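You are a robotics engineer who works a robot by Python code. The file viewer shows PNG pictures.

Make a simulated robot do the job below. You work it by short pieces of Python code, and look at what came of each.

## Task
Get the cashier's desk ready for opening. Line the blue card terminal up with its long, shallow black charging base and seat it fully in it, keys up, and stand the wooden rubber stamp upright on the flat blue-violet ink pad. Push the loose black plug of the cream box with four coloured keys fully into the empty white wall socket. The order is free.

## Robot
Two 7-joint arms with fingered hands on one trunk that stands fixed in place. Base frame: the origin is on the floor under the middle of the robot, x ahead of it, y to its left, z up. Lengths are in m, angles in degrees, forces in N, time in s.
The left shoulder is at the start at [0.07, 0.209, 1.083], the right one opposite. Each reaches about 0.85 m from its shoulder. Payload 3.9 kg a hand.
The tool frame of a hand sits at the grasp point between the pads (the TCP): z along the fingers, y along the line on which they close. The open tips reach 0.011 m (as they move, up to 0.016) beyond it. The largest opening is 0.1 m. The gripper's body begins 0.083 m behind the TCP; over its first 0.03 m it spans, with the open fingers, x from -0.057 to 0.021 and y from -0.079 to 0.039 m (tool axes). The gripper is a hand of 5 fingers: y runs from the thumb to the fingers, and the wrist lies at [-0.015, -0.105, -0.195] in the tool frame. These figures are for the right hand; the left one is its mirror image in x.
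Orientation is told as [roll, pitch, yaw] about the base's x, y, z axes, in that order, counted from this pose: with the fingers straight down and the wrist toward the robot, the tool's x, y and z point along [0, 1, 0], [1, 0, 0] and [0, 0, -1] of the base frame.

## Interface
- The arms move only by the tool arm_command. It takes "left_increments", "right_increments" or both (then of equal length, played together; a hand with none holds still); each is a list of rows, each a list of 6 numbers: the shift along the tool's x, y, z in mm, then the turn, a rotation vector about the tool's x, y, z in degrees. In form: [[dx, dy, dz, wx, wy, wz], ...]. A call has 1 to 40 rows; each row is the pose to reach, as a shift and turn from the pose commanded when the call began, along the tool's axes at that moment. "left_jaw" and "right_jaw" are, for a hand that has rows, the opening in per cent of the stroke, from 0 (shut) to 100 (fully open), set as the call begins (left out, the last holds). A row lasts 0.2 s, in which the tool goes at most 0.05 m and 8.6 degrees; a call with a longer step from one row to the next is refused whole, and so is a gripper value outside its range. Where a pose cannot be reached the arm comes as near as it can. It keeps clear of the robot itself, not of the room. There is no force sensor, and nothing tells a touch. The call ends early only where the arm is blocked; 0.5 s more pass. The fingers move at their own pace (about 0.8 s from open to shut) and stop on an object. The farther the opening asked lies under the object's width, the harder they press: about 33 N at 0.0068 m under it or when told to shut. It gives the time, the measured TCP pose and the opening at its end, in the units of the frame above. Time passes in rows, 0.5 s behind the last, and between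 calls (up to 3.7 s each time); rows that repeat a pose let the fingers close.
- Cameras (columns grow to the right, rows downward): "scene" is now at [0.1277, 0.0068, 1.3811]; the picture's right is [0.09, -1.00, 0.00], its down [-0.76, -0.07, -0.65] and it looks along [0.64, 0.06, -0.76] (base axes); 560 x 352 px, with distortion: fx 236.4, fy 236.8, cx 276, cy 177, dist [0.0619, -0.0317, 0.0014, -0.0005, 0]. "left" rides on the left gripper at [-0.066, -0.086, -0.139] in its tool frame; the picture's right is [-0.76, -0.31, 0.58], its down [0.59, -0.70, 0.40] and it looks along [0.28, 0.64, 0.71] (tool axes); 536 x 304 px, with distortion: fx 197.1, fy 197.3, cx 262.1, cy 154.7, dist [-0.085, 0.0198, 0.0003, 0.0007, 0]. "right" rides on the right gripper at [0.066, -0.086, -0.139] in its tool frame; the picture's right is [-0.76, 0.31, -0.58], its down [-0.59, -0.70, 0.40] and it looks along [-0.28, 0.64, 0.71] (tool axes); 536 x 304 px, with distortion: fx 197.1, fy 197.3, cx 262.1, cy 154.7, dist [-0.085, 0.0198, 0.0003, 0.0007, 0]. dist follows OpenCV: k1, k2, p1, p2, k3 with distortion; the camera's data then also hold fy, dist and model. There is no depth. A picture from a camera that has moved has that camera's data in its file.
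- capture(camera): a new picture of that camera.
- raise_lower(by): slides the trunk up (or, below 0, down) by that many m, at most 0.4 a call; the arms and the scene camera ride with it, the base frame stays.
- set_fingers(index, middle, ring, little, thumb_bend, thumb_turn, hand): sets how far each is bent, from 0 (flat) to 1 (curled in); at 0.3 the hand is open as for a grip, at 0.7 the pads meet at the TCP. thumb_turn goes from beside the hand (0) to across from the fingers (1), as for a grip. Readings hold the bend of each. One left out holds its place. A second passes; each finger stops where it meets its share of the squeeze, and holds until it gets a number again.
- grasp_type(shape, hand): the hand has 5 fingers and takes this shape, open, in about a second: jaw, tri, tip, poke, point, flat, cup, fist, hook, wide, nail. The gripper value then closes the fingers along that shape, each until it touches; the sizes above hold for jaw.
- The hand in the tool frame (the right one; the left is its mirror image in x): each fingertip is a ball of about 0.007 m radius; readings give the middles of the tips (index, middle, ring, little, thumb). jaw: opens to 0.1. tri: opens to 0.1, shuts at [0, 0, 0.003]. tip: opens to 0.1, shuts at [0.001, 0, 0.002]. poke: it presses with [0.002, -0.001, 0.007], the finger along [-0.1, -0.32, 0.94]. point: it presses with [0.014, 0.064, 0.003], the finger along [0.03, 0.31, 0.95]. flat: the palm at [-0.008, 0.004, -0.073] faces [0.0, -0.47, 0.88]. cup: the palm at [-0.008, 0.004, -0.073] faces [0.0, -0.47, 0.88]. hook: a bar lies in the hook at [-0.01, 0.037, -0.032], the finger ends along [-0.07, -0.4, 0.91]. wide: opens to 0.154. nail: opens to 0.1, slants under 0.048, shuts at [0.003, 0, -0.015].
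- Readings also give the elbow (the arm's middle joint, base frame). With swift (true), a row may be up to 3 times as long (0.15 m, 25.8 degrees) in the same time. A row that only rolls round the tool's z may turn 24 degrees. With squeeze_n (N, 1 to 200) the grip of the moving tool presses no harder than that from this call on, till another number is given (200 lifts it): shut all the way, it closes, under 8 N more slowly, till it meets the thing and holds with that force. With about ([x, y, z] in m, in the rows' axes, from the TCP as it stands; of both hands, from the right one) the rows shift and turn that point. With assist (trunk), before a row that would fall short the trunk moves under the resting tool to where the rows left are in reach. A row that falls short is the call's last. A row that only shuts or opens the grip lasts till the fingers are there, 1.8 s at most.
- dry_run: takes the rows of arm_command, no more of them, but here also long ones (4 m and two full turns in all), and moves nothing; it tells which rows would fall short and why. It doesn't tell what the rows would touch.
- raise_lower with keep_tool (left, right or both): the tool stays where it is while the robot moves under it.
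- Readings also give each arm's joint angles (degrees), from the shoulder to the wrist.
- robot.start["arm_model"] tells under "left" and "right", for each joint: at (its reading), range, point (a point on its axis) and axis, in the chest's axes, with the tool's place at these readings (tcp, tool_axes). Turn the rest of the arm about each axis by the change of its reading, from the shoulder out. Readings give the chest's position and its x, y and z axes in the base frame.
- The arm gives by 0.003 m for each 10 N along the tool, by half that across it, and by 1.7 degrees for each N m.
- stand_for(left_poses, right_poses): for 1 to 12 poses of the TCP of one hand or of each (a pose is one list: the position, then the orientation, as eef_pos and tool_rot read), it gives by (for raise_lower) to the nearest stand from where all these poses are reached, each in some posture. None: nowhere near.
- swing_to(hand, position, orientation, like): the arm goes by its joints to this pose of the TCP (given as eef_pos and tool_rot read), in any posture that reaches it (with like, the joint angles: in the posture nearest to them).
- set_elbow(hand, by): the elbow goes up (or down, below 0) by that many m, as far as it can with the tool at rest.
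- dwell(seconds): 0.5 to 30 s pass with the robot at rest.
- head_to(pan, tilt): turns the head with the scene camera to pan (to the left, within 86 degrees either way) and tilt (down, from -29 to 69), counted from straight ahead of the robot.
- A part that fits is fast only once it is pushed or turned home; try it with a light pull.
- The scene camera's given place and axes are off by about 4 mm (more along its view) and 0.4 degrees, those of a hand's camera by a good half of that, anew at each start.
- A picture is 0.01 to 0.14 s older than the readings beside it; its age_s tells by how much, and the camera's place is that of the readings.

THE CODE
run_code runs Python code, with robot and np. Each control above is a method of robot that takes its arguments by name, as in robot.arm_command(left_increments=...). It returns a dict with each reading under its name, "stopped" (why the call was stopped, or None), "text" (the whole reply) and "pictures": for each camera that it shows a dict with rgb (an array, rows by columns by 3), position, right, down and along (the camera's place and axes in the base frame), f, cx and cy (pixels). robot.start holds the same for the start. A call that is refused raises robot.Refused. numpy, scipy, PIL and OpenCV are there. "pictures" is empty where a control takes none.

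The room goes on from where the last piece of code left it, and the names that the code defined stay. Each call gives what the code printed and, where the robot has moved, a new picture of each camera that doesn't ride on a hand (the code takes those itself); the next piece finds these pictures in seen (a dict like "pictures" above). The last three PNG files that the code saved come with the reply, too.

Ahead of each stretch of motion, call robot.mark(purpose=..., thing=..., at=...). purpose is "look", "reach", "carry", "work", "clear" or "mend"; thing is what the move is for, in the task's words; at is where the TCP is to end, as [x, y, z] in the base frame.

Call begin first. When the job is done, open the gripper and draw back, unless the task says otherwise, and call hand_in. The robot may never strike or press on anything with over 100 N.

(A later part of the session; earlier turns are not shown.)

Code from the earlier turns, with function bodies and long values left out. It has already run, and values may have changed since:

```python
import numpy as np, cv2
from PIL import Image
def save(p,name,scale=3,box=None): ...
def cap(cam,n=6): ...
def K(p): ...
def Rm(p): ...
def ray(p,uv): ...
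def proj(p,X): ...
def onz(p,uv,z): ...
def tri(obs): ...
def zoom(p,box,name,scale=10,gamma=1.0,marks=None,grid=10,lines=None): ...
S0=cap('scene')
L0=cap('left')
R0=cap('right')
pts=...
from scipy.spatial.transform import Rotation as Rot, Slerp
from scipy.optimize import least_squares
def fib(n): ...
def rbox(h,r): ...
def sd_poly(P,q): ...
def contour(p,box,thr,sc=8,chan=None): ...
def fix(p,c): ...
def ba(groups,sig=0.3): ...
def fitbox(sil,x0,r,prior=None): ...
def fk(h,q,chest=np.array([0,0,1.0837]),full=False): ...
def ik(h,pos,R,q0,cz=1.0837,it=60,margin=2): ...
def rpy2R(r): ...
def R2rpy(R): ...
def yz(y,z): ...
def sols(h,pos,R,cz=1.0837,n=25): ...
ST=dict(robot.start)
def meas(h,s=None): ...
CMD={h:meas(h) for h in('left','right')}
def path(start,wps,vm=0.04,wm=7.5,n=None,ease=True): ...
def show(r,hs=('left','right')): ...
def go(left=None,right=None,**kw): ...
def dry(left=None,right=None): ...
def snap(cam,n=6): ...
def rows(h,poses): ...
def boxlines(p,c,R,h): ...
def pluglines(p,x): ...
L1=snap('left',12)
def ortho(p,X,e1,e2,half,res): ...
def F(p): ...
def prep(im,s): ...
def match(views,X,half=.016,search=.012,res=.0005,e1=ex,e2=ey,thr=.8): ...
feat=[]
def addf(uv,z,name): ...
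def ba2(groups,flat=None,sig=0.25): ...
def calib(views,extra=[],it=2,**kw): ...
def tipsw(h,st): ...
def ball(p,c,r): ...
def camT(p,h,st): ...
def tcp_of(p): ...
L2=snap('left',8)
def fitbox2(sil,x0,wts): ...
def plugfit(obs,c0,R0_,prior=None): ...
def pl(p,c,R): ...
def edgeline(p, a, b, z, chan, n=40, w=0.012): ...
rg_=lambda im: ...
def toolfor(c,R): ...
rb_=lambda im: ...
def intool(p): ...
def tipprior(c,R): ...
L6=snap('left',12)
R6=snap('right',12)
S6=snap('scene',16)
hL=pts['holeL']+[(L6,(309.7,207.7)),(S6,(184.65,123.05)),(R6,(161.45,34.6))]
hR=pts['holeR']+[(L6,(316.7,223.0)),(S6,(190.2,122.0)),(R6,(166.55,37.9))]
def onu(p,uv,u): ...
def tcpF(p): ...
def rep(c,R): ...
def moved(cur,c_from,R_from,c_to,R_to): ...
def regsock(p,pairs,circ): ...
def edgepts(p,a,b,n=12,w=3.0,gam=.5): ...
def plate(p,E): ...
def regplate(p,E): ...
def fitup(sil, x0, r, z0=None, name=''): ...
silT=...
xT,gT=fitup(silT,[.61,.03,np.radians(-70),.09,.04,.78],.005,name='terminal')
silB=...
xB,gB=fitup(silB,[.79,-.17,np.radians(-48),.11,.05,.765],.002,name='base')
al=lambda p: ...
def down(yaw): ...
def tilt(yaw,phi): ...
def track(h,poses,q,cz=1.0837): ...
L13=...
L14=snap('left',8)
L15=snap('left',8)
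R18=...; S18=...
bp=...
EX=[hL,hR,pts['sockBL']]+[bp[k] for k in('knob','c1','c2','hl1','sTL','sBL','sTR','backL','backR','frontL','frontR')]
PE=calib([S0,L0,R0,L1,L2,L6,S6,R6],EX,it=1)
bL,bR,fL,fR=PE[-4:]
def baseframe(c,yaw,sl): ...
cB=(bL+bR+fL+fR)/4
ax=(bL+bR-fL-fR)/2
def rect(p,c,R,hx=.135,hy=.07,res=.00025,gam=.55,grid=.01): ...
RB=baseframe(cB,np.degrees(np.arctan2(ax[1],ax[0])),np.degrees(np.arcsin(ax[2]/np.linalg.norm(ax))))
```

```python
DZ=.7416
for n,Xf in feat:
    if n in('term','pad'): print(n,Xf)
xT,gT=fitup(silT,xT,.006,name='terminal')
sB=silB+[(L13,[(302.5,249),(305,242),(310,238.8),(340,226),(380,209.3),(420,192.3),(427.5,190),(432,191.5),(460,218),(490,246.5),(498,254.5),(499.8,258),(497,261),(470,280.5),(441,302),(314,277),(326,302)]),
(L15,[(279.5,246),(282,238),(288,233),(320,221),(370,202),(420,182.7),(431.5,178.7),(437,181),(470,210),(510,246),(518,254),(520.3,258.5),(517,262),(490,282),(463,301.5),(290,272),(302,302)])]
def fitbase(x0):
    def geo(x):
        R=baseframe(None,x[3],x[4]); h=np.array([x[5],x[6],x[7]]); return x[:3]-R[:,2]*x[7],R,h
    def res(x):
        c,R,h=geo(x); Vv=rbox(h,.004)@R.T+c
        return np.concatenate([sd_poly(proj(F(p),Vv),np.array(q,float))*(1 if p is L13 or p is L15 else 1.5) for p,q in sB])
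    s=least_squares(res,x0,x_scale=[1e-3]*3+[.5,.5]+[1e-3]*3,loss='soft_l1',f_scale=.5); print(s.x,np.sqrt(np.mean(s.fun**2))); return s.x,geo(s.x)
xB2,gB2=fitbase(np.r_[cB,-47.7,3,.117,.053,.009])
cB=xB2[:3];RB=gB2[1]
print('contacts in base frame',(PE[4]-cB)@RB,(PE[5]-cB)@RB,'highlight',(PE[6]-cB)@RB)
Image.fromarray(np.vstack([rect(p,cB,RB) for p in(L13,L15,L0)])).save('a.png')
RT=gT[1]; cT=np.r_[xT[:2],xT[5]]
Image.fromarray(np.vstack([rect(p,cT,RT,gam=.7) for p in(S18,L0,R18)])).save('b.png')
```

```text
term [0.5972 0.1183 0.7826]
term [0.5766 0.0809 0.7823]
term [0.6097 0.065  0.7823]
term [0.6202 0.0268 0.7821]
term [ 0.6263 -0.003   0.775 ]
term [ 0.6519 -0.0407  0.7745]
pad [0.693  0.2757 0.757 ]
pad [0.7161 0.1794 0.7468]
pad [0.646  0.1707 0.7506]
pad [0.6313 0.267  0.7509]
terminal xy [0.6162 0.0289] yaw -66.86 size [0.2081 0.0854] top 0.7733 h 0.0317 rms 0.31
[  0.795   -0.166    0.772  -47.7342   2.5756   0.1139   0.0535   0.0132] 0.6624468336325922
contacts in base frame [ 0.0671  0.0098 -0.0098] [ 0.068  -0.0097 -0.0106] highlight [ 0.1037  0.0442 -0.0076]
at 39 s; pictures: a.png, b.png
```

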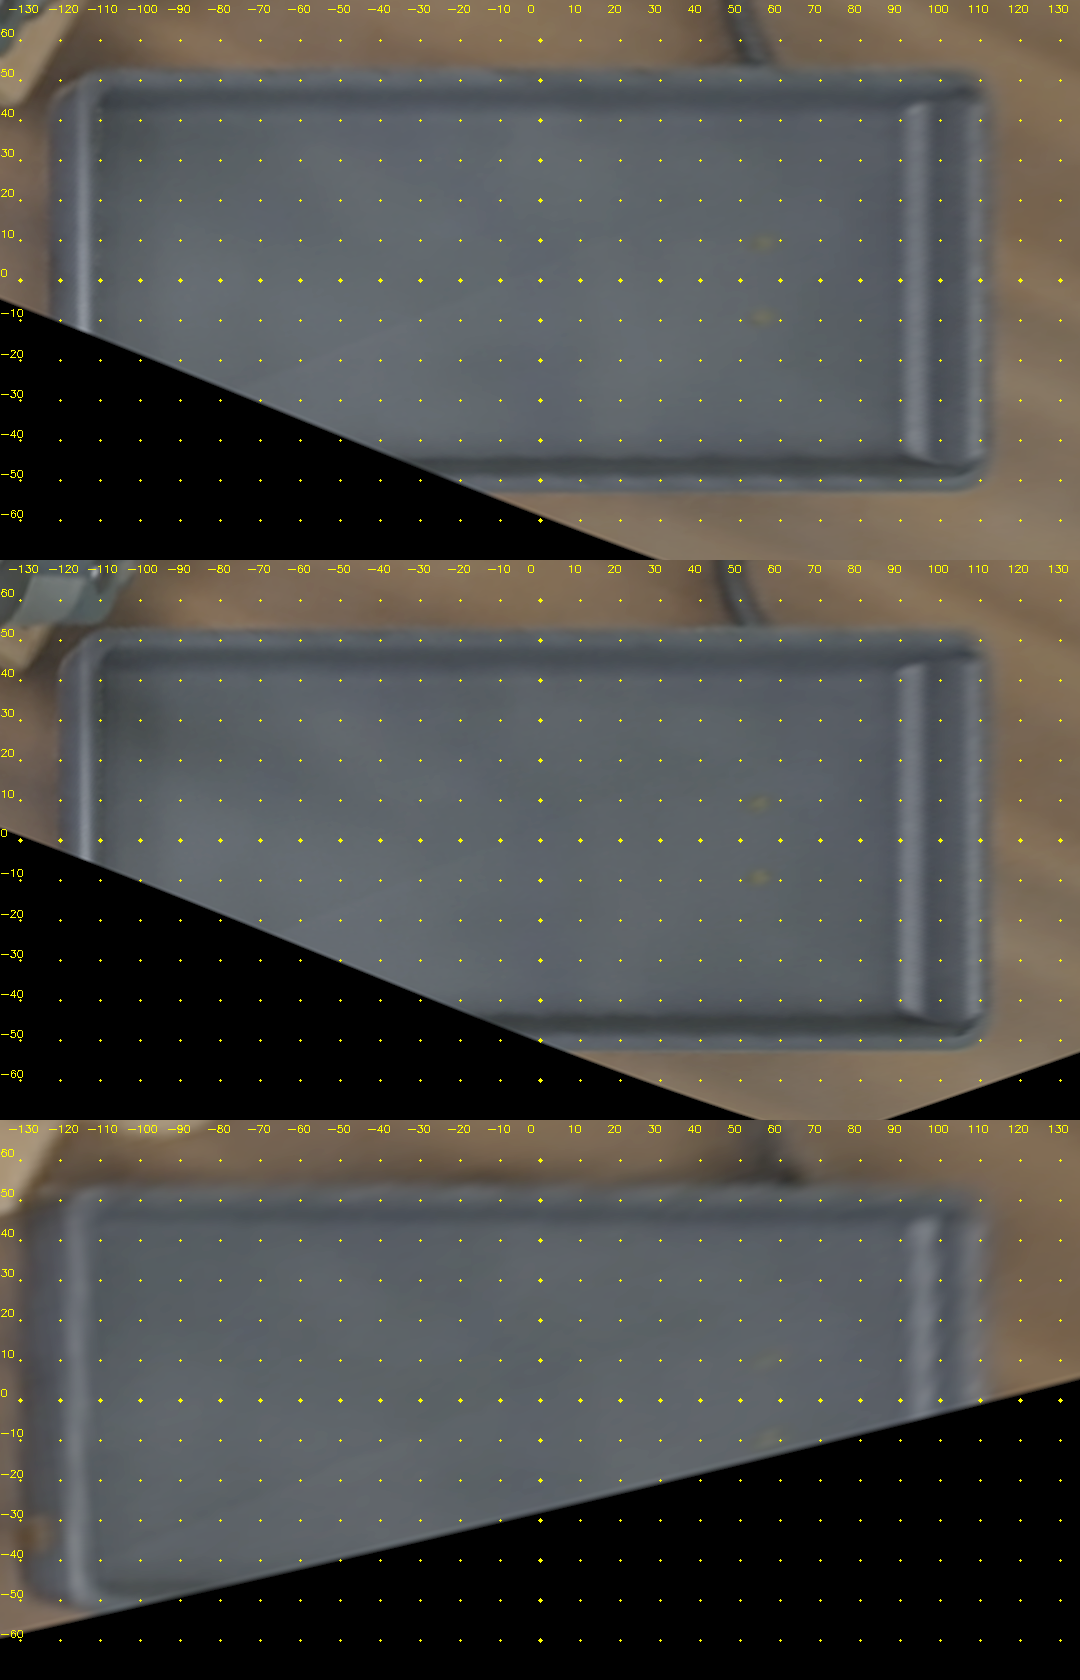

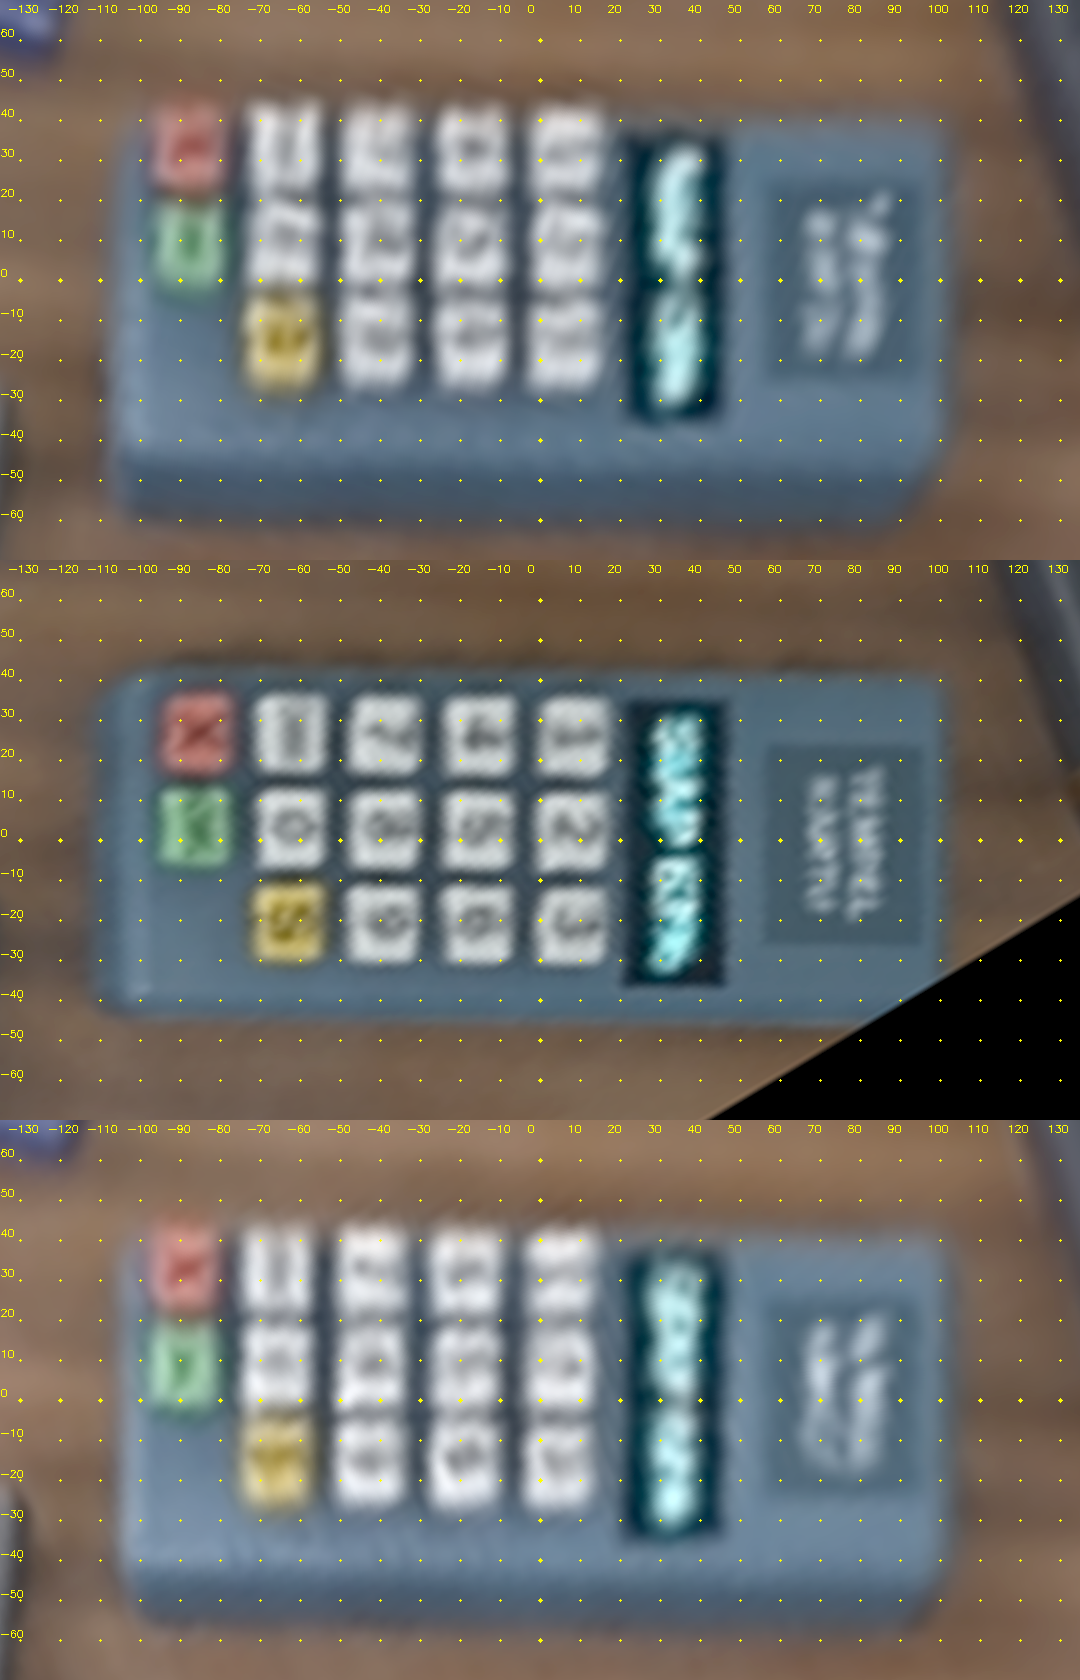

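```python
cT=np.array([.6162,.0289,.774]); RT=Rot.from_euler('z',-67.1,degrees=True).as_matrix()   # top centre of the terminal
cBs=cB+RB@np.array([-.002,0,-.010+.0324])                                             # top centre when seated
def tgrip(phi,dx=0,dz=-.0075):
    R=tilt(-67.1+90,phi); p=cT+RT@np.array([dx,0,dz]); D=RB@RT.T
    return (p,R),(cBs+D@(p-cT),D@R)
for phi in(-22,-27,-33,-40):
    g,s=tgrip(phi)
    pre=(g[0]+[0,0,.07],g[1])
    a=path(CMD['right'],[pre],vm=.1,wm=20,ease=False)
    b=path(g,[(g[0]+[0,0,.06],g[1]),(s[0]+[0,0,.035],s[1]),s],vm=.03,wm=8,ease=False)
    print('phi',phi,len(a),len(b),s[0],R2rpy(s[1])); r=robot.dry_run(right_increments=rows('right',a+[g]+b)); print(r['text'].split('\n')[0])
```

```text
phi -22 5 13 [ 0.7932 -0.164   0.7868] [-24.5756   0.      42.2658]
right hand would fall short: row 16, 17, 18, 19 (row 16: joint 7 at its end (1 is at the shoulder); short by 0.023 m and 1.0 degrees; another posture of the arm reaches the last pose; with assist the robot looks for a place from which the rows are in reach)
phi -27 5 13 [ 0.7932 -0.164   0.7868] [-29.5756   0.      42.2658]
right hand would fall short: row 17, 18, 19 (row 17: joint 7 at its end (1 is at the shoulder); short by 0.023 m and 2.0 degrees; another posture of the arm reaches the last pose; with assist the robot looks for a place from which the rows are in reach)
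phi -33 5 13 [ 0.7932 -0.164   0.7868] [-35.5756   0.      42.2658]
right hand would fall short: row 18, 19 (row 18: joint 7 at its end (1 is at the shoulder); short by 0.015 m and 2.0 degrees; another posture of the arm reaches the last pose; with assist the robot looks for a place from which the rows are in reach)
phi -40 5 13 [ 0.7932 -0.164   0.7868] [-42.5756   0.      42.2658]
every row is in reach
at 39 s; pictures: scene
```

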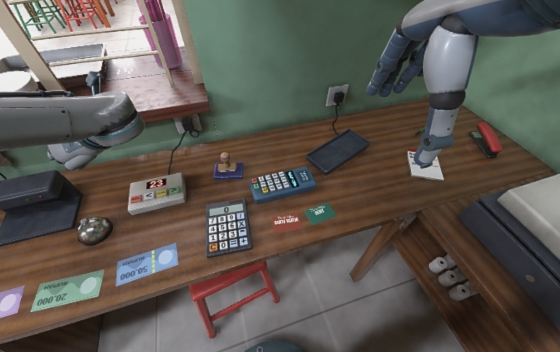

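```python
for phi in(-28,-40):
    g,s=tgrip(phi)
    for nm,(p,R) in(('grasp',g),('seat',s)):
        ss=sols('right',p,R,n=50); ss=sorted(ss,key=lambda q:(q[5]>0,q[2])); print(phi,nm,len(ss))
        for q in ss[::3]: print('    ',np.round(q),fk('right',q,full=True)[2][3])
g,s=tgrip(-28)
b=path(g,[(g[0]+[0,0,.06],g[1]),(s[0]+[0,0,.035],s[1]),s],vm=.03,wm=8,ease=False)
for q0 in([100,15,55,80,-105,-60,78],[85,15,75,80,-115,-80,72],[115,-5,35,80,-90,-45,85]):
    q,e=ik('right',*g,q0); w,tr,mg,Q=track('right',b,q); print(w,tr,mg); print(np.round(Q[::3]))
```

```text
-28 grasp 23
     [120. -21.  24.  80. -87. -41.  89.] [ 0.3137 -0.0943  1.1905]
     [116. -15.  30.  80. -91. -48.  89.] [ 0.3279 -0.1207  1.1819]
     [  67.   12.   96.   80. -129.  -94.   69.] [ 0.3355 -0.2404  0.9723]
     [  37.   -2.  135.   80. -162.  -98.   42.] [ 0.2595 -0.176   0.8671]
     [ 117.  -17.   28.   80.   67.   45. -114.] [ 0.323  -0.1112  1.1856]
     [  86.   10.   73.   80.   17.   83. -149.] [ 0.3571 -0.2322  1.0536]
     [  64.   12.   99.   80.   -8.   95. -170.] [ 0.3318 -0.239   0.9636]
     [ 44.   4. 125.  80. -33.  99. 170.] [ 0.2835 -0.2024  0.888 ]
-28 seat 27
     [ 95. -21. -44.  45.  97. -29. -87.] [ 0.3472 -0.1248  1.0885]
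     [ 85.  20.  73.  45. -94. -35.  -4.] [ 0.3494 -0.2783  1.052 ]
     [  62.   14.  134.   45. -130.  -55.  -16.] [ 0.3308 -0.2587  0.9679]
     [  59.  -18. -144.   45.  -38.   59.   97.] [ 0.3212 -0.1339  0.9605]
     [  99.  -17.  -30.   45. -110.   24.   81.] [ 0.3509 -0.1407  1.1022]
     [ 102.   -5.   -3.   45. -157.   14.  107.] [ 0.3567 -0.1842  1.1166]
     [102.   2.  13.  45. 159.  14. 135.] [ 0.358  -0.2105  1.1146]
     [ 97.  11.  37.  45. 108.  21. 159.] [ 0.3568 -0.2472  1.0974]
     [ 66.  17. 122.  45.  30.  52. 141.] [ 0.3344 -0.2697  0.9823]
-40 grasp 15
     [104.  -9.  44.  76. -99. -74.  88.] [ 0.3483 -0.1439  1.1312]
     [  68.    7.   91.   76. -132. -102.   71.] [ 0.3383 -0.2128  0.9746]
     [ 113.  -21.   29.   76.   60.   60. -123.] [ 0.3225 -0.092   1.1643]
     [  98.   -4.   52.   76.   29.   81. -140.] [ 0.3557 -0.1668  1.1066]
     [ 48.   2. 116.  76. -40. 104. 170.] [ 0.2942 -0.192   0.9011]
-40 seat 30
     [104. -14. -12.  53. 157.  -3. 165.] [ 0.3501 -0.1473  1.1242]
     [104. -13. -11.  53. 161.  -2. 160.] [ 0.3503 -0.1483  1.1245]
     [  83.   22.   74.   53. -125.  -38.   19.] [ 0.3456 -0.2885  1.044 ]
     [  58.   17.  129.   53. -147.  -52.   -6.] [ 0.3195 -0.2693  0.9496]
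     [104. -12.  -9.  53.  11.   2. -55.] [ 0.3513 -0.1541  1.1259]
     [ 105.   -6.    1.   53.   60.    6. -117.] [ 0.3544 -0.1765  1.1282]
     [  96.   14.   44.   53.   51.   27. -161.] [ 0.355  -0.2596  1.0937]
     [  91.   18.   57.   53.   44.   32. -170.] [ 0.3516 -0.2758  1.0732]
     [ 75.  23.  92.  53.  26.  43. 169.] [ 0.338  -0.2924  1.0125]
     [ 68.  22. 105.  53.  19.  47. 161.] [ 0.3316 -0.2889  0.9887]
0.00017039189257583837 266.3803536227811 [63.8497 26.1939 83.6231 42.7418 57.6102 90.3799 87.1971]
[[ 100.    3.   54.   80. -106.  -70.   85.]
 [ 106.    9.   57.   85. -102.  -69.   76.]
 [ 104.   16.   56.   79. -106.  -56.   58.]
 [ 101.   20.   57.   67. -102.  -44.   35.]
 [  92.   20.   63.   48.  -86.  -34.   -3.]]
0.00016397996843814104 251.33452883685305 [80.5535 33.7012 64.2005 42.7254 47.6834 74.8941 93.4871]
[[  84.   11.   74.   80. -116.  -84.   79.]
 [  89.   16.   78.   85. -112.  -84.   71.]
 [  89.   22.   78.   79. -115.  -69.   52.]
 [  88.   25.   79.   67. -112.  -55.   30.]
 [  84.   22.   83.   48.  -99.  -42.   -3.]]
0.00016603601655801984 294.68771358748364 [ 48.1624  10.7627 100.0999  42.7559  67.9412 111.6408  83.2214]
[[115. -12.  33.  80. -93. -51.  89.]
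 [122.  -6.  36.  85. -91. -48.  79.]
 [118.   2.  33.  79. -96. -38.  63.]
 [112.   9.  33.  67. -90. -29.  38.]
 [ 98.  16.  47.  48. -72. -27.  -5.]]
at 39 s; pictures: none, as the robot has not moved
```

```python
g,s=tgrip(-26)
preT=(g[0]+[0,0,.085]-.02*RT[:,0],g[1])
qR=np.array(ST['right_joint angles']); print(qR)
for q0 in([108,12,62,88,-103,-70,74],[98,20,75,88,-110,-78,68]):
    qb,e=ik('right',*preT,q0); print(np.round(qb),e)
    for t_ in np.linspace(0,1,11):
        p,R,P,A=fk('right',qR+(qb-qR)*t_,full=True); line=CMD['right'][0]+(preT[0]-CMD['right'][0])*t_
        print('  ',np.round(p,2),'cam',np.round(p+R@[.066,-.086,-.139],2),'wrist',np.round(P[5],2),'elbow',np.round(P[3],2),'off',np.round(np.linalg.norm(p-line),2))
o,d=ray(F(R0),(481,138)); print(o,d); o,d=ray(F(R0),(385,0)); print(d)
print(onz(F(S0),(464,104),DZ),onz(F(S0),(555,172),DZ))
```

```text
[ 136.6   51.8  106.3  115.3   63.4  128.6 -167.1]
[107.   6.  62.  85. -96. -77.  81.] 5.5897608620550256e-05
   [ 0.35 -0.1   1.22] cam [ 0.25 -0.05  1.36] wrist [ 0.25 -0.14  1.42] elbow [ 0.2  -0.42  1.24] off 0.0
   [ 0.47 -0.07  1.27] cam [ 0.33 -0.02  1.37] wrist [ 0.3  -0.11  1.4 ] elbow [ 0.22 -0.4   1.24] off 0.12
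   [ 0.54 -0.03  1.32] cam [0.38 0.   1.38] wrist [ 0.34 -0.09  1.37] elbow [ 0.24 -0.38  1.24] off 0.23
   [0.58 0.02 1.36] cam [0.4  0.03 1.37] wrist [ 0.37 -0.06  1.34] elbow [ 0.26 -0.36  1.23] off 0.3
   [0.57 0.1  1.36] cam [0.4  0.06 1.34] wrist [ 0.41 -0.04  1.31] elbow [ 0.28 -0.34  1.23] off 0.34
   [0.54 0.17 1.31] cam [0.4  0.08 1.29] wrist [ 0.43 -0.02  1.26] elbow [ 0.3  -0.32  1.22] off 0.34
   [0.52 0.22 1.2 ] cam [0.4  0.09 1.23] wrist [0.45 0.01 1.22] elbow [ 0.31 -0.3   1.21] off 0.31
   [0.5  0.22 1.08] cam [0.41 0.1  1.16] wrist [0.47 0.03 1.17] elbow [ 0.33 -0.28  1.2 ] off 0.25
   [0.52 0.18 0.96] cam [0.42 0.12 1.09] wrist [0.48 0.04 1.13] elbow [ 0.34 -0.26  1.19] off 0.17
   [0.55 0.11 0.88] cam [0.45 0.13 1.01] wrist [0.48 0.06 1.08] elbow [ 0.34 -0.24  1.17] off 0.09
   [0.61 0.05 0.85] cam [0.48 0.12 0.95] wrist [0.48 0.07 1.03] elbow [ 0.35 -0.21  1.15] off 0.0
[  96.   10.   75.   85. -103.  -88.   79.] 0.00016020077445435537
   [ 0.35 -0.1   1.22] cam [ 0.25 -0.05  1.36] wrist [ 0.25 -0.14  1.42] elbow [ 0.2  -0.42  1.24] off 0.0
   [ 0.47 -0.07  1.27] cam [ 0.33 -0.03  1.37] wrist [ 0.3  -0.12  1.4 ] elbow [ 0.22 -0.4   1.23] off 0.13
   [ 0.55 -0.04  1.33] cam [ 0.38 -0.01  1.38] wrist [ 0.34 -0.09  1.38] elbow [ 0.25 -0.39  1.23] off 0.24
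   [0.57 0.02 1.38] cam [0.4  0.02 1.38] wrist [ 0.38 -0.07  1.35] elbow [ 0.27 -0.37  1.22] off 0.31
   [0.56 0.09 1.38] cam [0.4  0.04 1.35] wrist [ 0.41 -0.05  1.31] elbow [ 0.29 -0.35  1.21] off 0.35
   [0.53 0.16 1.32] cam [0.4  0.06 1.29] wrist [ 0.44 -0.03  1.27] elbow [ 0.3  -0.33  1.2 ] off 0.35
   [0.51 0.21 1.21] cam [0.4  0.07 1.23] wrist [ 0.46 -0.01  1.23] elbow [ 0.32 -0.31  1.18] off 0.31
   [0.5  0.21 1.08] cam [0.41 0.09 1.16] wrist [0.47 0.01 1.18] elbow [ 0.33 -0.29  1.17] off 0.24
   [0.52 0.17 0.96] cam [0.42 0.1  1.09] wrist [0.48 0.03 1.13] elbow [ 0.34 -0.27  1.15] off 0.17
   [0.56 0.11 0.88] cam [0.45 0.12 1.02] wrist [0.49 0.05 1.08] elbow [ 0.35 -0.25  1.13] off 0.08
   [0.61 0.05 0.85] cam [0.48 0.12 0.95] wrist [0.48 0.07 1.03] elbow [ 0.36 -0.23  1.11] off 0.0
[ 0.2523 -0.0552  1.3631] [ 0.8128 -0.5824  0.0093]
[ 1.     -0.0078  0.0022]
[ 1.1711 -0.7677  0.7416] [ 0.77   -0.917   0.7416]
at 39 s; pictures: none, as the robot has not moved
```

```python
def trial(phi,dx,dp=np.zeros(3),dyaw=0):
    g,s=tgrip(phi,dx,-.0095); s=(s[0]+dp,Rot.from_euler('z',dyaw,degrees=True).as_matrix()@s[1])
    a=path(CMD['right'],[(g[0]+[0,0,.07],g[1])],vm=.1,wm=20,ease=False)
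    b=path(g,[(g[0]+[0,0,.05],g[1]),(s[0]+[0,0,.03],s[1]),s],vm=.03,wm=8,ease=False)
    c=path(s,[(s[0]+[0,0,.04]-.01*RB[:,0],s[1]),(s[0]+[-.12,0,.15],s[1])],vm=.04,ease=False)
    r=robot.dry_run(right_increments=rows('right',a+[g]+b+c)); return r['text'].split('\n')[0][:110]
for phi in(-34,-36,-38,-40,-43):
    for dx in(0,-.012):
        print(phi,dx,trial(phi,dx),'|',trial(phi,dx,np.array([.005,-.003,0]),3))
```

```text
-34 0 right hand would fall short: row 17, 18 (row 17: joint 7 at its end (1 is at the shoulder); short by 0.005 m a | right hand would fall short: row 17, 18, 19, 20 (row 17: joint 7 at its end (1 is at the shoulder); short by 0
-34 -0.012 every row is in reach | right hand would fall short: row 17, 18, 19, 20 (row 17: joint 7 at its end (1 is at the shoulder); short by 0
-36 0 every row is in reach | right hand would fall short: row 17, 18, 19 (row 17: joint 7 at its end (1 is at the shoulder); short by 0.005
-36 -0.012 every row is in reach | every row is in reach
-38 0 every row is in reach | every row is in reach
-38 -0.012 every row is in reach | every row is in reach
-40 0 every row is in reach | every row is in reach
-40 -0.012 every row is in reach | every row is in reach
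-43 0 every row is in reach | every row is in reach
-43 -0.012 every row is in reach | every row is in reach
at 39 s; pictures: scene
```

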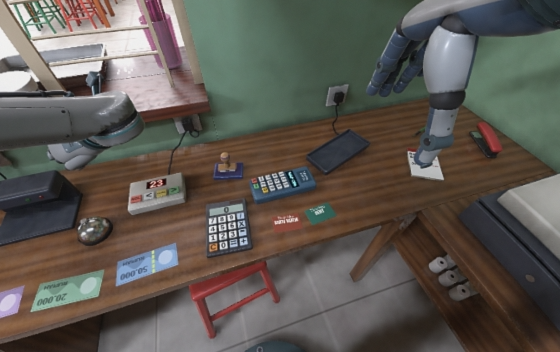

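```python
PHI=-39
g,s=tgrip(PHI,-.006,-.0095)
preT=(g[0]+[0,0,.06]-.02*RT[:,0],g[1])
p0,Rc=CMD['right']; sl=Slerp([0,1],Rot.from_matrix([Rc,g[1]]))
ap=path(CMD['right'],[(np.array([.53,-.005,.99]),sl(.72).as_matrix()),preT],vm=.042)
print(len(ap)); r=dry(right=ap+[g])
if 'every row' in r['text']:
    robot.mark(purpose='reach',thing='blue card terminal',at=[float(v) for v in g[0]])
    r=go(right=ap,right_jaw=100); print(r['right_fingertips'])
    R19=snap('right',10); S19=snap('scene',8)
    gT=(cT-[0,0,.0162],RT,np.array([.104,.0427,.0162]))
    zoom(R19,(0,0,536,304),'a.png',3,0.7,grid=50,lines=boxlines(F(R19),*gT))
```

```text
14
every row is in reach
right fingertips at the last pose, as now bent (base frame): [[0.664, 0.062, 0.763], [0.672, 0.048, 0.77], [0.676, 0.038, 0.784], [0.672, 0.038, 0.81], [0.562, 0.012, 0.764]]
t 42.3 stopped None chest [-0.0007, -0.0003, 1.0858]
right [0.6055 0.0554 0.8263] [-38.8, 0.1, 22.9] open 0.0996 err mm [-0.6  2.5  1.8] deg [ 0.1  0.2 -0. ] q [96.4, -0.1, 66.4, 78.9, 20.3, 93.9, -152.8]
[[0.0058, 0.0544, 0.0002], [-0.0118, 0.0568, 0.0039], [-0.0279, 0.0568, 0.0006], [-0.0429, 0.0526, -0.0206], [-0.0005, -0.058, 0.0032]]
at 42 s; pictures: scene, a.png
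```

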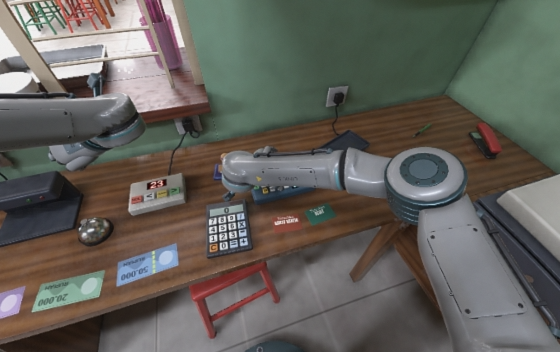

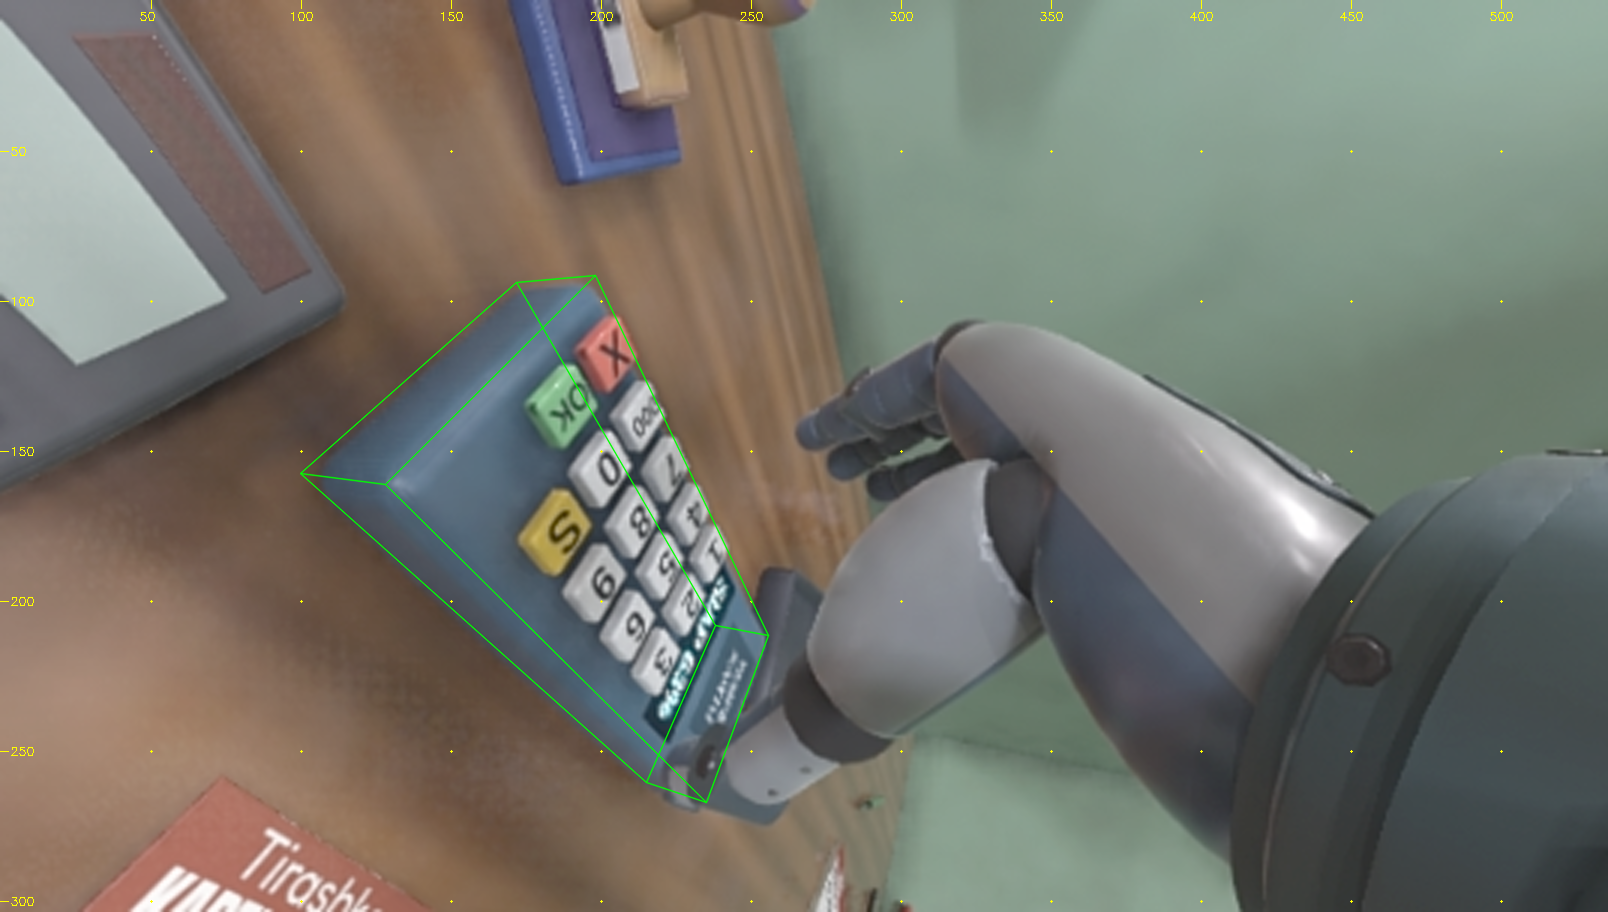

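```python
# landmarks: key tops, display and label of the terminal
feat=[f for f in feat if f[0] not in('term','pad')]
KL=[(-.087,.024),(-.087,0),(-.063,.024),(-.063,0),(-.063,-.024),(-.040,0),(-.040,-.024),(-.016,0),(-.016,-.024),(.007,0),(.007,-.024)]
for x,y in KL: feat.append(['key',cT+RT@np.array([x,y,.008])])
for x,y in[(.035,-.022),(.035,.018),(.077,0)]: feat.append(['top',cT+RT@np.array([x,y,.0005])])
def calib2(views,extra):
    G=[];names=[];ii=[]
    for i,(n,Xf) in enumerate(feat):
        if n=='key': o=match([L0,S0,R0,R19],Xf,half=.009,search=.005,thr=.6)
        elif n=='top': o=match([L0,S0,R0,R19],Xf,half=.013,search=.006,thr=.6)
        else: o=match(views,Xf)
        if o: G.append(o);names.append(n);ii.append(i)
    P=ba2(G+extra,flat=[i for i,n in enumerate(names) if n=='desk'])
    for i,Pp,g_ in zip(ii,P,G):
        feat[i][1]=Pp
        if feat[i][0] in('key','top'): print(feat[i][0],np.round((Pp-cT)@RT*1000,1),len(g_))
    return P[len(G):]
PE=calib2([S0,L0,R0,L1,L2,L6,R19],EX)
T=np.array(ST['right_fingertips'])
ims=[zoom(R19,(95,85,300,275),None,5,0.6,lines=sum([ball(intool(R19),T[i],.0065) for i in(0,1,2,4)],[]),marks=proj(F(R19),[f[1] for f in feat if f[0] in('key','top')]))]
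Image.fromarray(ims[0]).save('a.png')
```

```text
scene [-0.3867  2.7346  2.9779] [ 0.18   -0.0124  0.0568]
left [-0.4216 -0.3579  4.1175] [ 0.2229  0.0588 -0.2507]
right [ 0.329   2.6258 -3.3096] [ 0.2797  0.092  -0.0193]
scene 65 med px 0.07 [-0. -0. -0.] [-0.01  0.   -0.  ]
left 44 med px 0.07 [0.2 0.  0.1] [ 0.09 -0.01 -0.02]
right 55 med px 0.07 [ 0.2  0.2 -0.3] [0.06 0.02 0.03]
left 13 med px 0.08 [-0.7  0.2  0.1] [-0.05  0.1  -0.08]
left 8 med px 0.08 [ 0.6  0.  -0.1] [ 0.03 -0.14 -0.06]
right 15 med px 0.08 [-0.1 -0.1  0.2] [-0.01  0.01 -0.05]
left 5 med px 0.08 [ 0.3 -0.2 -0. ] [-0.01 -0.04 -0.  ]
scene 2 med px 0.08 [0. 0. 0.] [ 0.01 -0.    0.  ]
right 2 med px 0.06 [-0.   0.1  0. ] [0.04 0.   0.02]
left 10 med px 0.14 [-0.3  0.2  0.1] [0.01 0.13 0.05]
left 9 med px 0.1 [-0.2 -0.3 -0.2] [ 0.   -0.02  0.04]
desk z 0.7424749525282381
key [-87.6  23.8   9.6] 4
key [-87.5  -0.3   9.3] 4
key [-63.4  23.5   9.2] 4
key [-63.7   0.    9.3] 4
key [-63.4 -24.1   9. ] 4
key [-40.5   0.    9.2] 4
key [-40.6 -24.2   9.2] 4
key [-16.8  -0.1   9.7] 4
key [-16.6 -24.1   9.4] 4
key [ 6.4 -0.1  9.5] 4
key [  6.4 -24.1   9.2] 4
top [ 34.1 -22.4   2.4] 4
top [34.2 17.1  2.2] 4
top [76.5  0.   1.6] 4
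at 42 s; pictures: a.png
```

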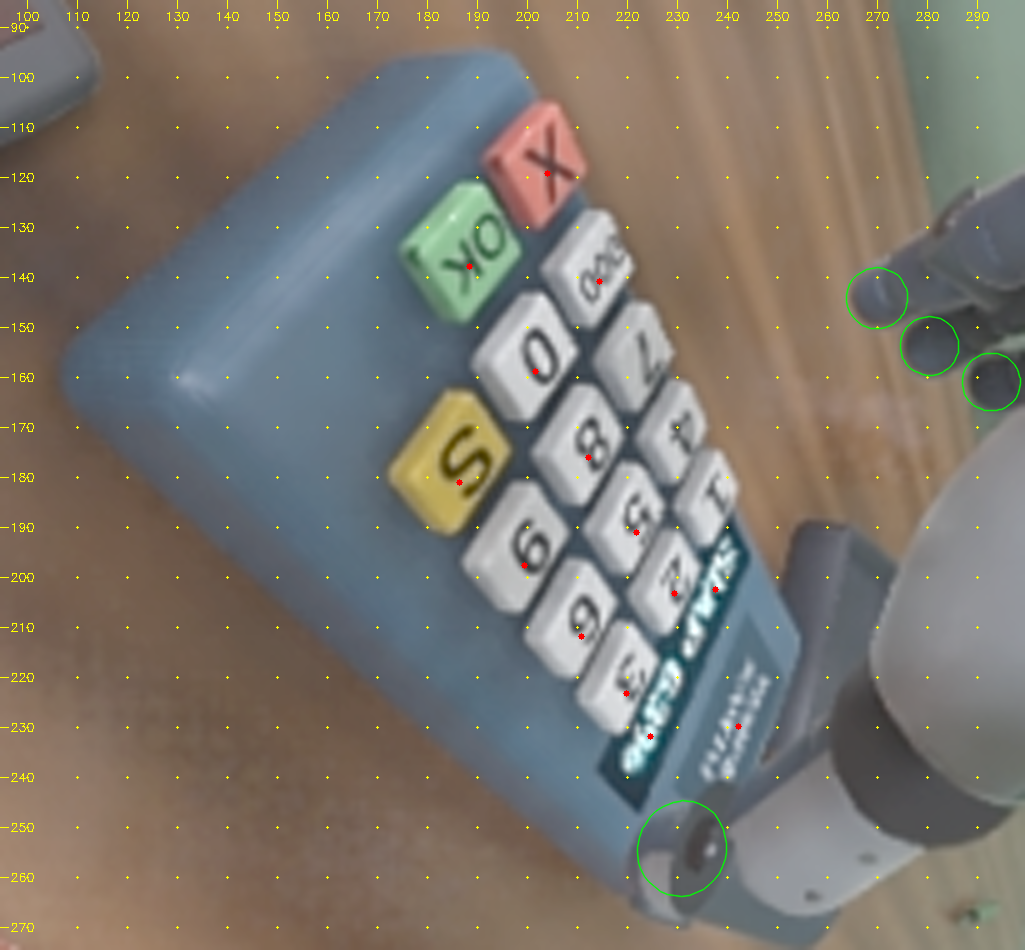

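```python
DZ=.7425
silT2=silT+[(R19,[(106.8,160),(109,153),(120,144),(145,122),(170,99.5),(176,96.2),(190,94),(196,95.5),(201,102),(109,166),(120,175.3),(150,201),(190,236),(219,262),(247,200),(254.3,212),(253,219)])]
for r_ in(.006,.008,.010): xT,gT=fitup(silT2,xT,r_,name='terminal r%.3f'%r_)
xT,gT=fitup(silT2,xT,.008,name='terminal')
cT=np.r_[xT[:2],.7757]; RT=gT[1]
xB2,gB2=fitbase(xB2); cB=xB2[:3];RB=gB2[1]; print('contacts',(PE[4]-cB)@RB,(PE[5]-cB)@RB,(PE[6]-cB)@RB)
a,b=tcp_of(R19); print('lag',a-CMD['right'][0],meas('right')[0]-CMD['right'][0])
```

```text
terminal r0.006 xy [0.6156 0.0293] yaw -67.04 size [0.2073 0.0856] top 0.7748 h 0.0323 rms 0.44
terminal r0.008 xy [0.6155 0.0295] yaw -66.97 size [0.2084 0.0867] top 0.7757 h 0.0332 rms 0.5
terminal r0.010 xy [0.6154 0.0296] yaw -66.91 size [0.2096 0.0877] top 0.7765 h 0.034 rms 0.65
terminal xy [0.6155 0.0295] yaw -66.97 size [0.2084 0.0867] top 0.7757 h 0.0332 rms 0.5
[  0.7944  -0.1653   0.7727 -47.7266   2.574    0.1136   0.0534   0.0132] 0.6526486581222759
contacts [ 0.0671  0.0097 -0.0099] [ 0.0682 -0.0098 -0.0109] [ 0.1037  0.0441 -0.0078]
lag [0.0005 0.002  0.0017] [-0.0006  0.0025  0.0018]
at 42 s; pictures: none, as the robot has not moved
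```

```python
g,s=tgrip(PHI,-.006,-.0095); print(g[0])
tg=g[0]-np.array([0,.0012,.001])
robot.mark(purpose='reach',thing='blue card terminal',at=[float(v) for v in g[0]])
r=go(right=path(CMD['right'],[(tg+[0,0,.025]-.004*RT[:,0],g[1]),(tg,g[1])],vm=.02))
R20=snap('right',10); a,b=tcp_of(R20); print(a-g[0])
def tipsT(): 
    return np.round(((np.array(ST['right_fingertips'])@b.T+a)-cT)@RT*1000,1)
print(tipsT())
zoom(R20,(0,0,536,304),'a.png',3,0.7,grid=50,lines=boxlines(F(R20),*gT),marks=proj(F(R20),[f[1] for f in feat if f[0] in('key','top')]))
```

```text
[0.6131 0.035  0.7662]
t 43.9 stopped None chest [0.0001, -0.0002, 1.0807]
right [0.6151 0.0354 0.7668] [-38.8, 0.0, 22.9] open 0.0997 err mm [2.  1.6 1.6] deg [ 0.2  0.1 -0. ] q [90.6, 1.1, 63.4, 76.2, 17.0, 88.7, -148.6]
[0.0028 0.0013 0.0006]
[[-10.8  59.1 -12.1]
 [  5.7  59.9  -4.6]
 [ 16.2  59.8   8.2]
 [ 14.4  55.7  34.1]
 [ -3.8 -54.9 -11.1]]
at 44 s; pictures: scene, a.png
```

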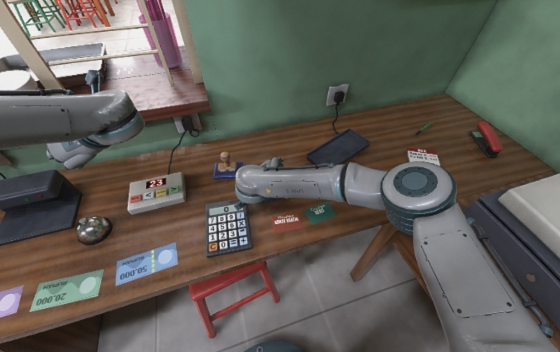

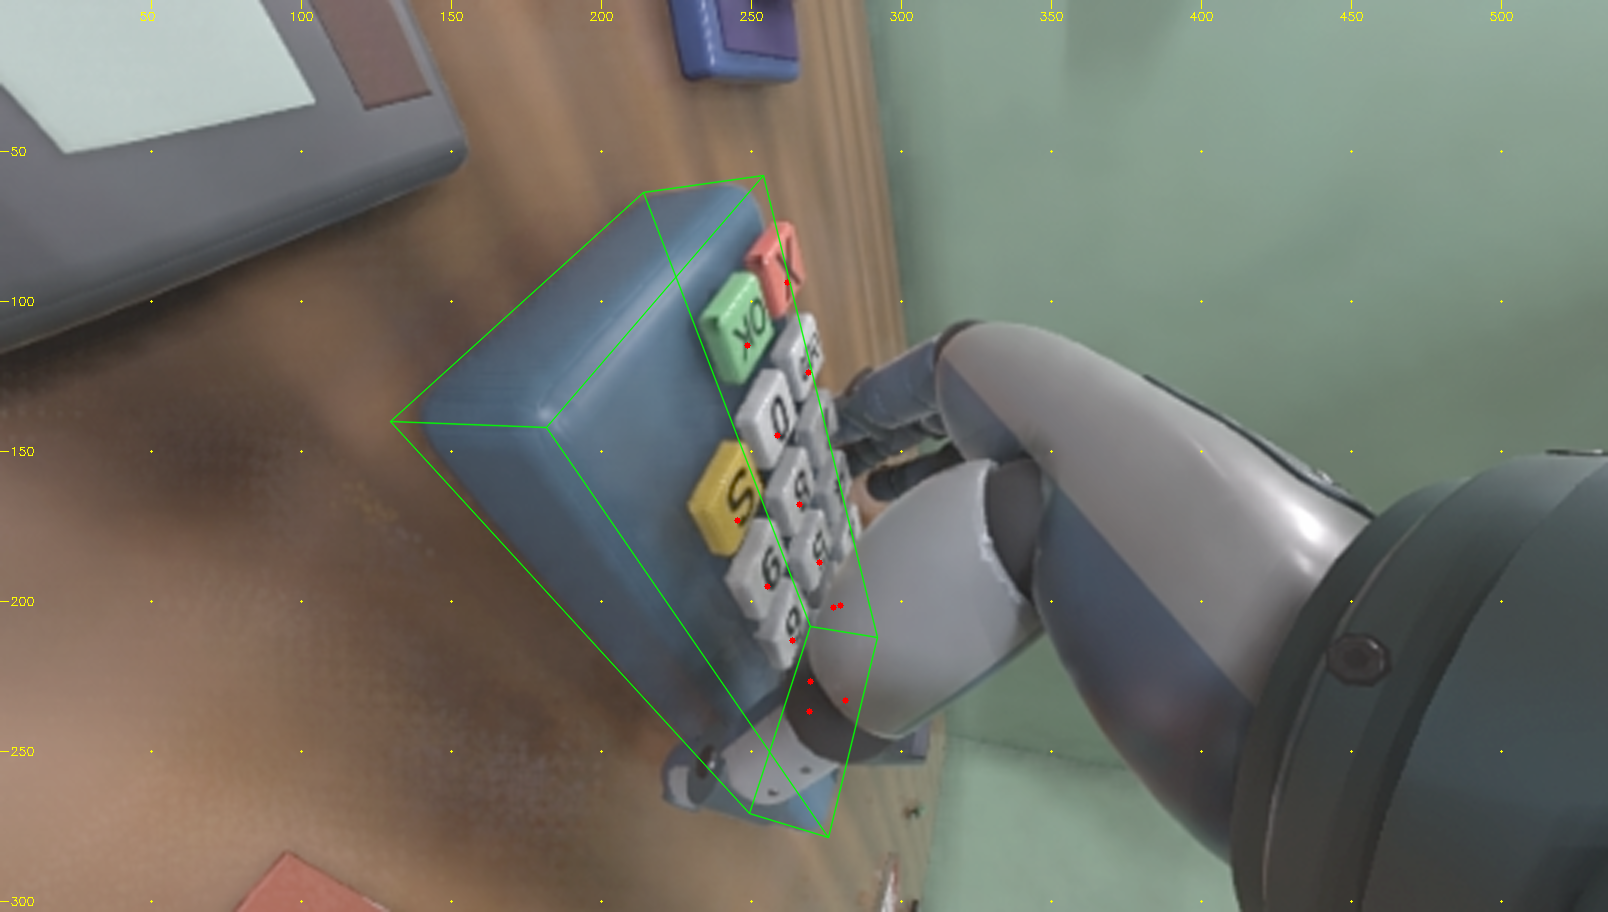

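```python
p0,Rc=CMD['right']; p1=p0-.0015*RT[:,1]-[0,0,.001]
r=go(right=[(p1,Rc)]*3,right_jaw=76); print(r['right_fingertips'],r['right_bend'])
R21=snap('right',10); a,b=tcp_of(R21); print(a-g[0]); print(tipsT())
zoom(R21,(100,30,360,290),'a.png',4,0.7,grid=50,lines=boxlines(F(R21),*gT),marks=proj(F(R21),[f[1] for f in feat if f[0] in('key','top')]))
```

```text
t 44.9 stopped None chest [-0.0009, -0.0004, 1.0813]
right [0.6119 0.0348 0.7678] [-38.8, -0.1, 22.6] open 0.0941 err mm [0.2 1.6 3.6] deg [ 0.2 -0.  -0.3] q [90.8, 1.1, 63.3, 76.6, 17.0, 89.2, -148.3]
[[0.006, 0.0538, 0.0002], [-0.0113, 0.0488, 0.0054], [-0.0273, 0.0498, -0.0001], [-0.0436, 0.048, -0.0175], [-0.0012, -0.0474, 0.0045]] [0.32, 0.36, 0.37, 0.38, 0.32, 0.99]
[-0.0003 -0.0003  0.0021]
[[ -9.9  53.5 -11.3]
 [  6.8  48.3  -4.5]
 [ 15.8  49.3   9.8]
 [ 17.5  47.5  33.6]
 [ -2.4 -47.8 -10.1]]
at 45 s; pictures: scene, a.png
```

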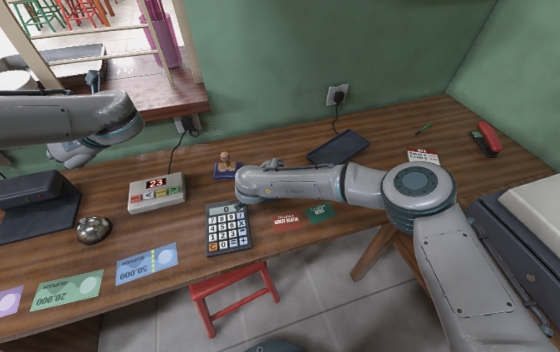

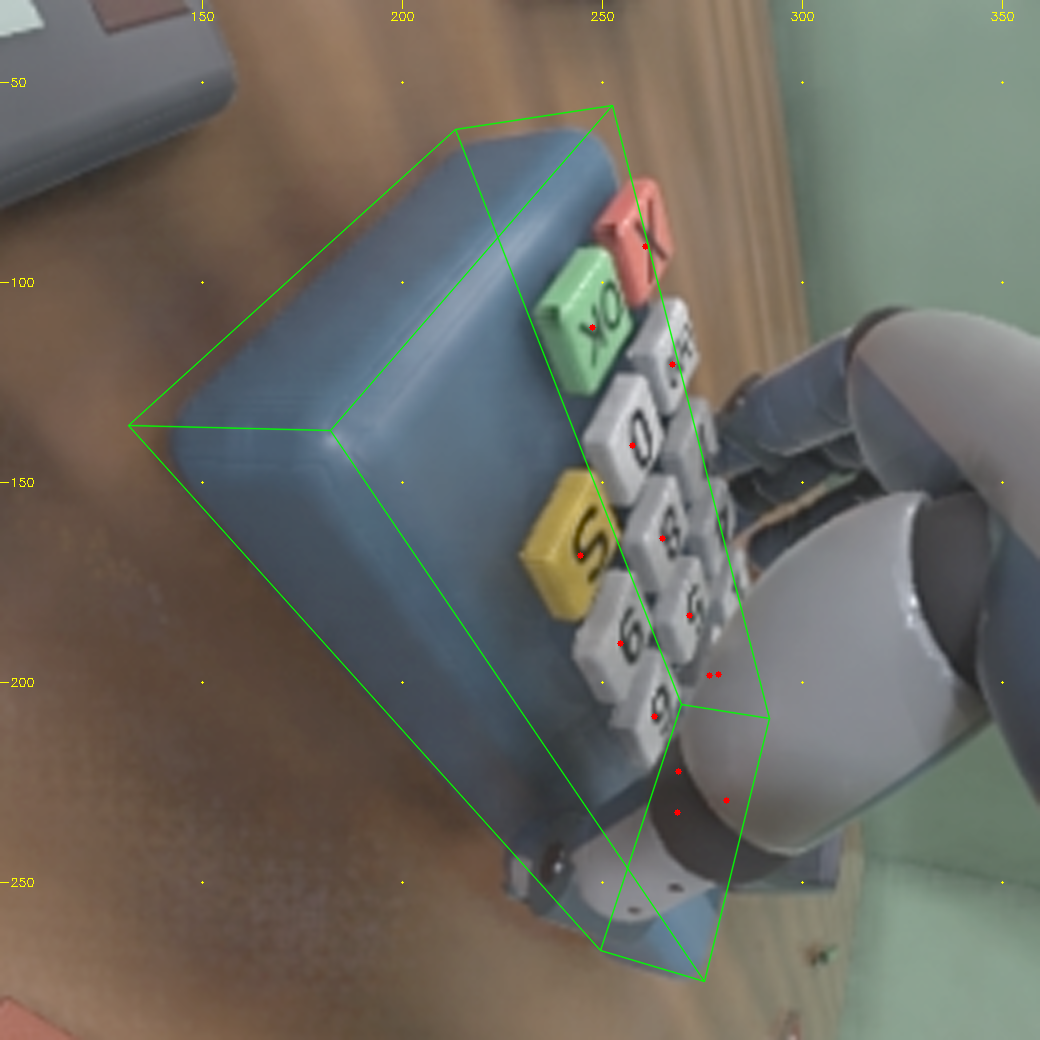

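```python
p0,Rc=CMD['right']
robot.mark(purpose='carry',thing='blue card terminal',at=[float(v) for v in s[0]])
r=go(right=[(p0+[0,0,d],Rc) for d in(0,.001,.004,.009,.014)],right_jaw=72); print(r['right_fingertips'],r['right_bend'])
R22=snap('right',10); S22=snap('scene',8); a,b=tcp_of(R22); print(a-g[0])
i1=zoom(R21,(120,40,340,290),None,4,0.7,grid=50); i2=zoom(R22,(120,40,340,290),None,4,0.7,grid=50)
Image.fromarray(np.hstack([i1,i2])).save('a.png')
```

```text
t 46.4 stopped None chest [-0.0008, 0.0011, 1.081]
right [0.6147 0.0342 0.7803] [-38.8, 0.0, 22.9] open 0.0954 err mm [3.  1.  2.1] deg [ 0.2  0.1 -0. ] q [92.5, 1.7, 63.7, 78.0, 18.0, 89.6, -149.2]
[[0.007, 0.0542, 0.0006], [-0.0101, 0.0488, 0.0055], [-0.0273, 0.0498, -0.0001], [-0.0422, 0.0473, -0.0176], [0.0002, -0.0483, 0.0046]] [0.32, 0.36, 0.37, 0.38, 0.31, 0.98]
[ 0.0025 -0.0001  0.0137]
at 46 s; pictures: scene, a.png
```

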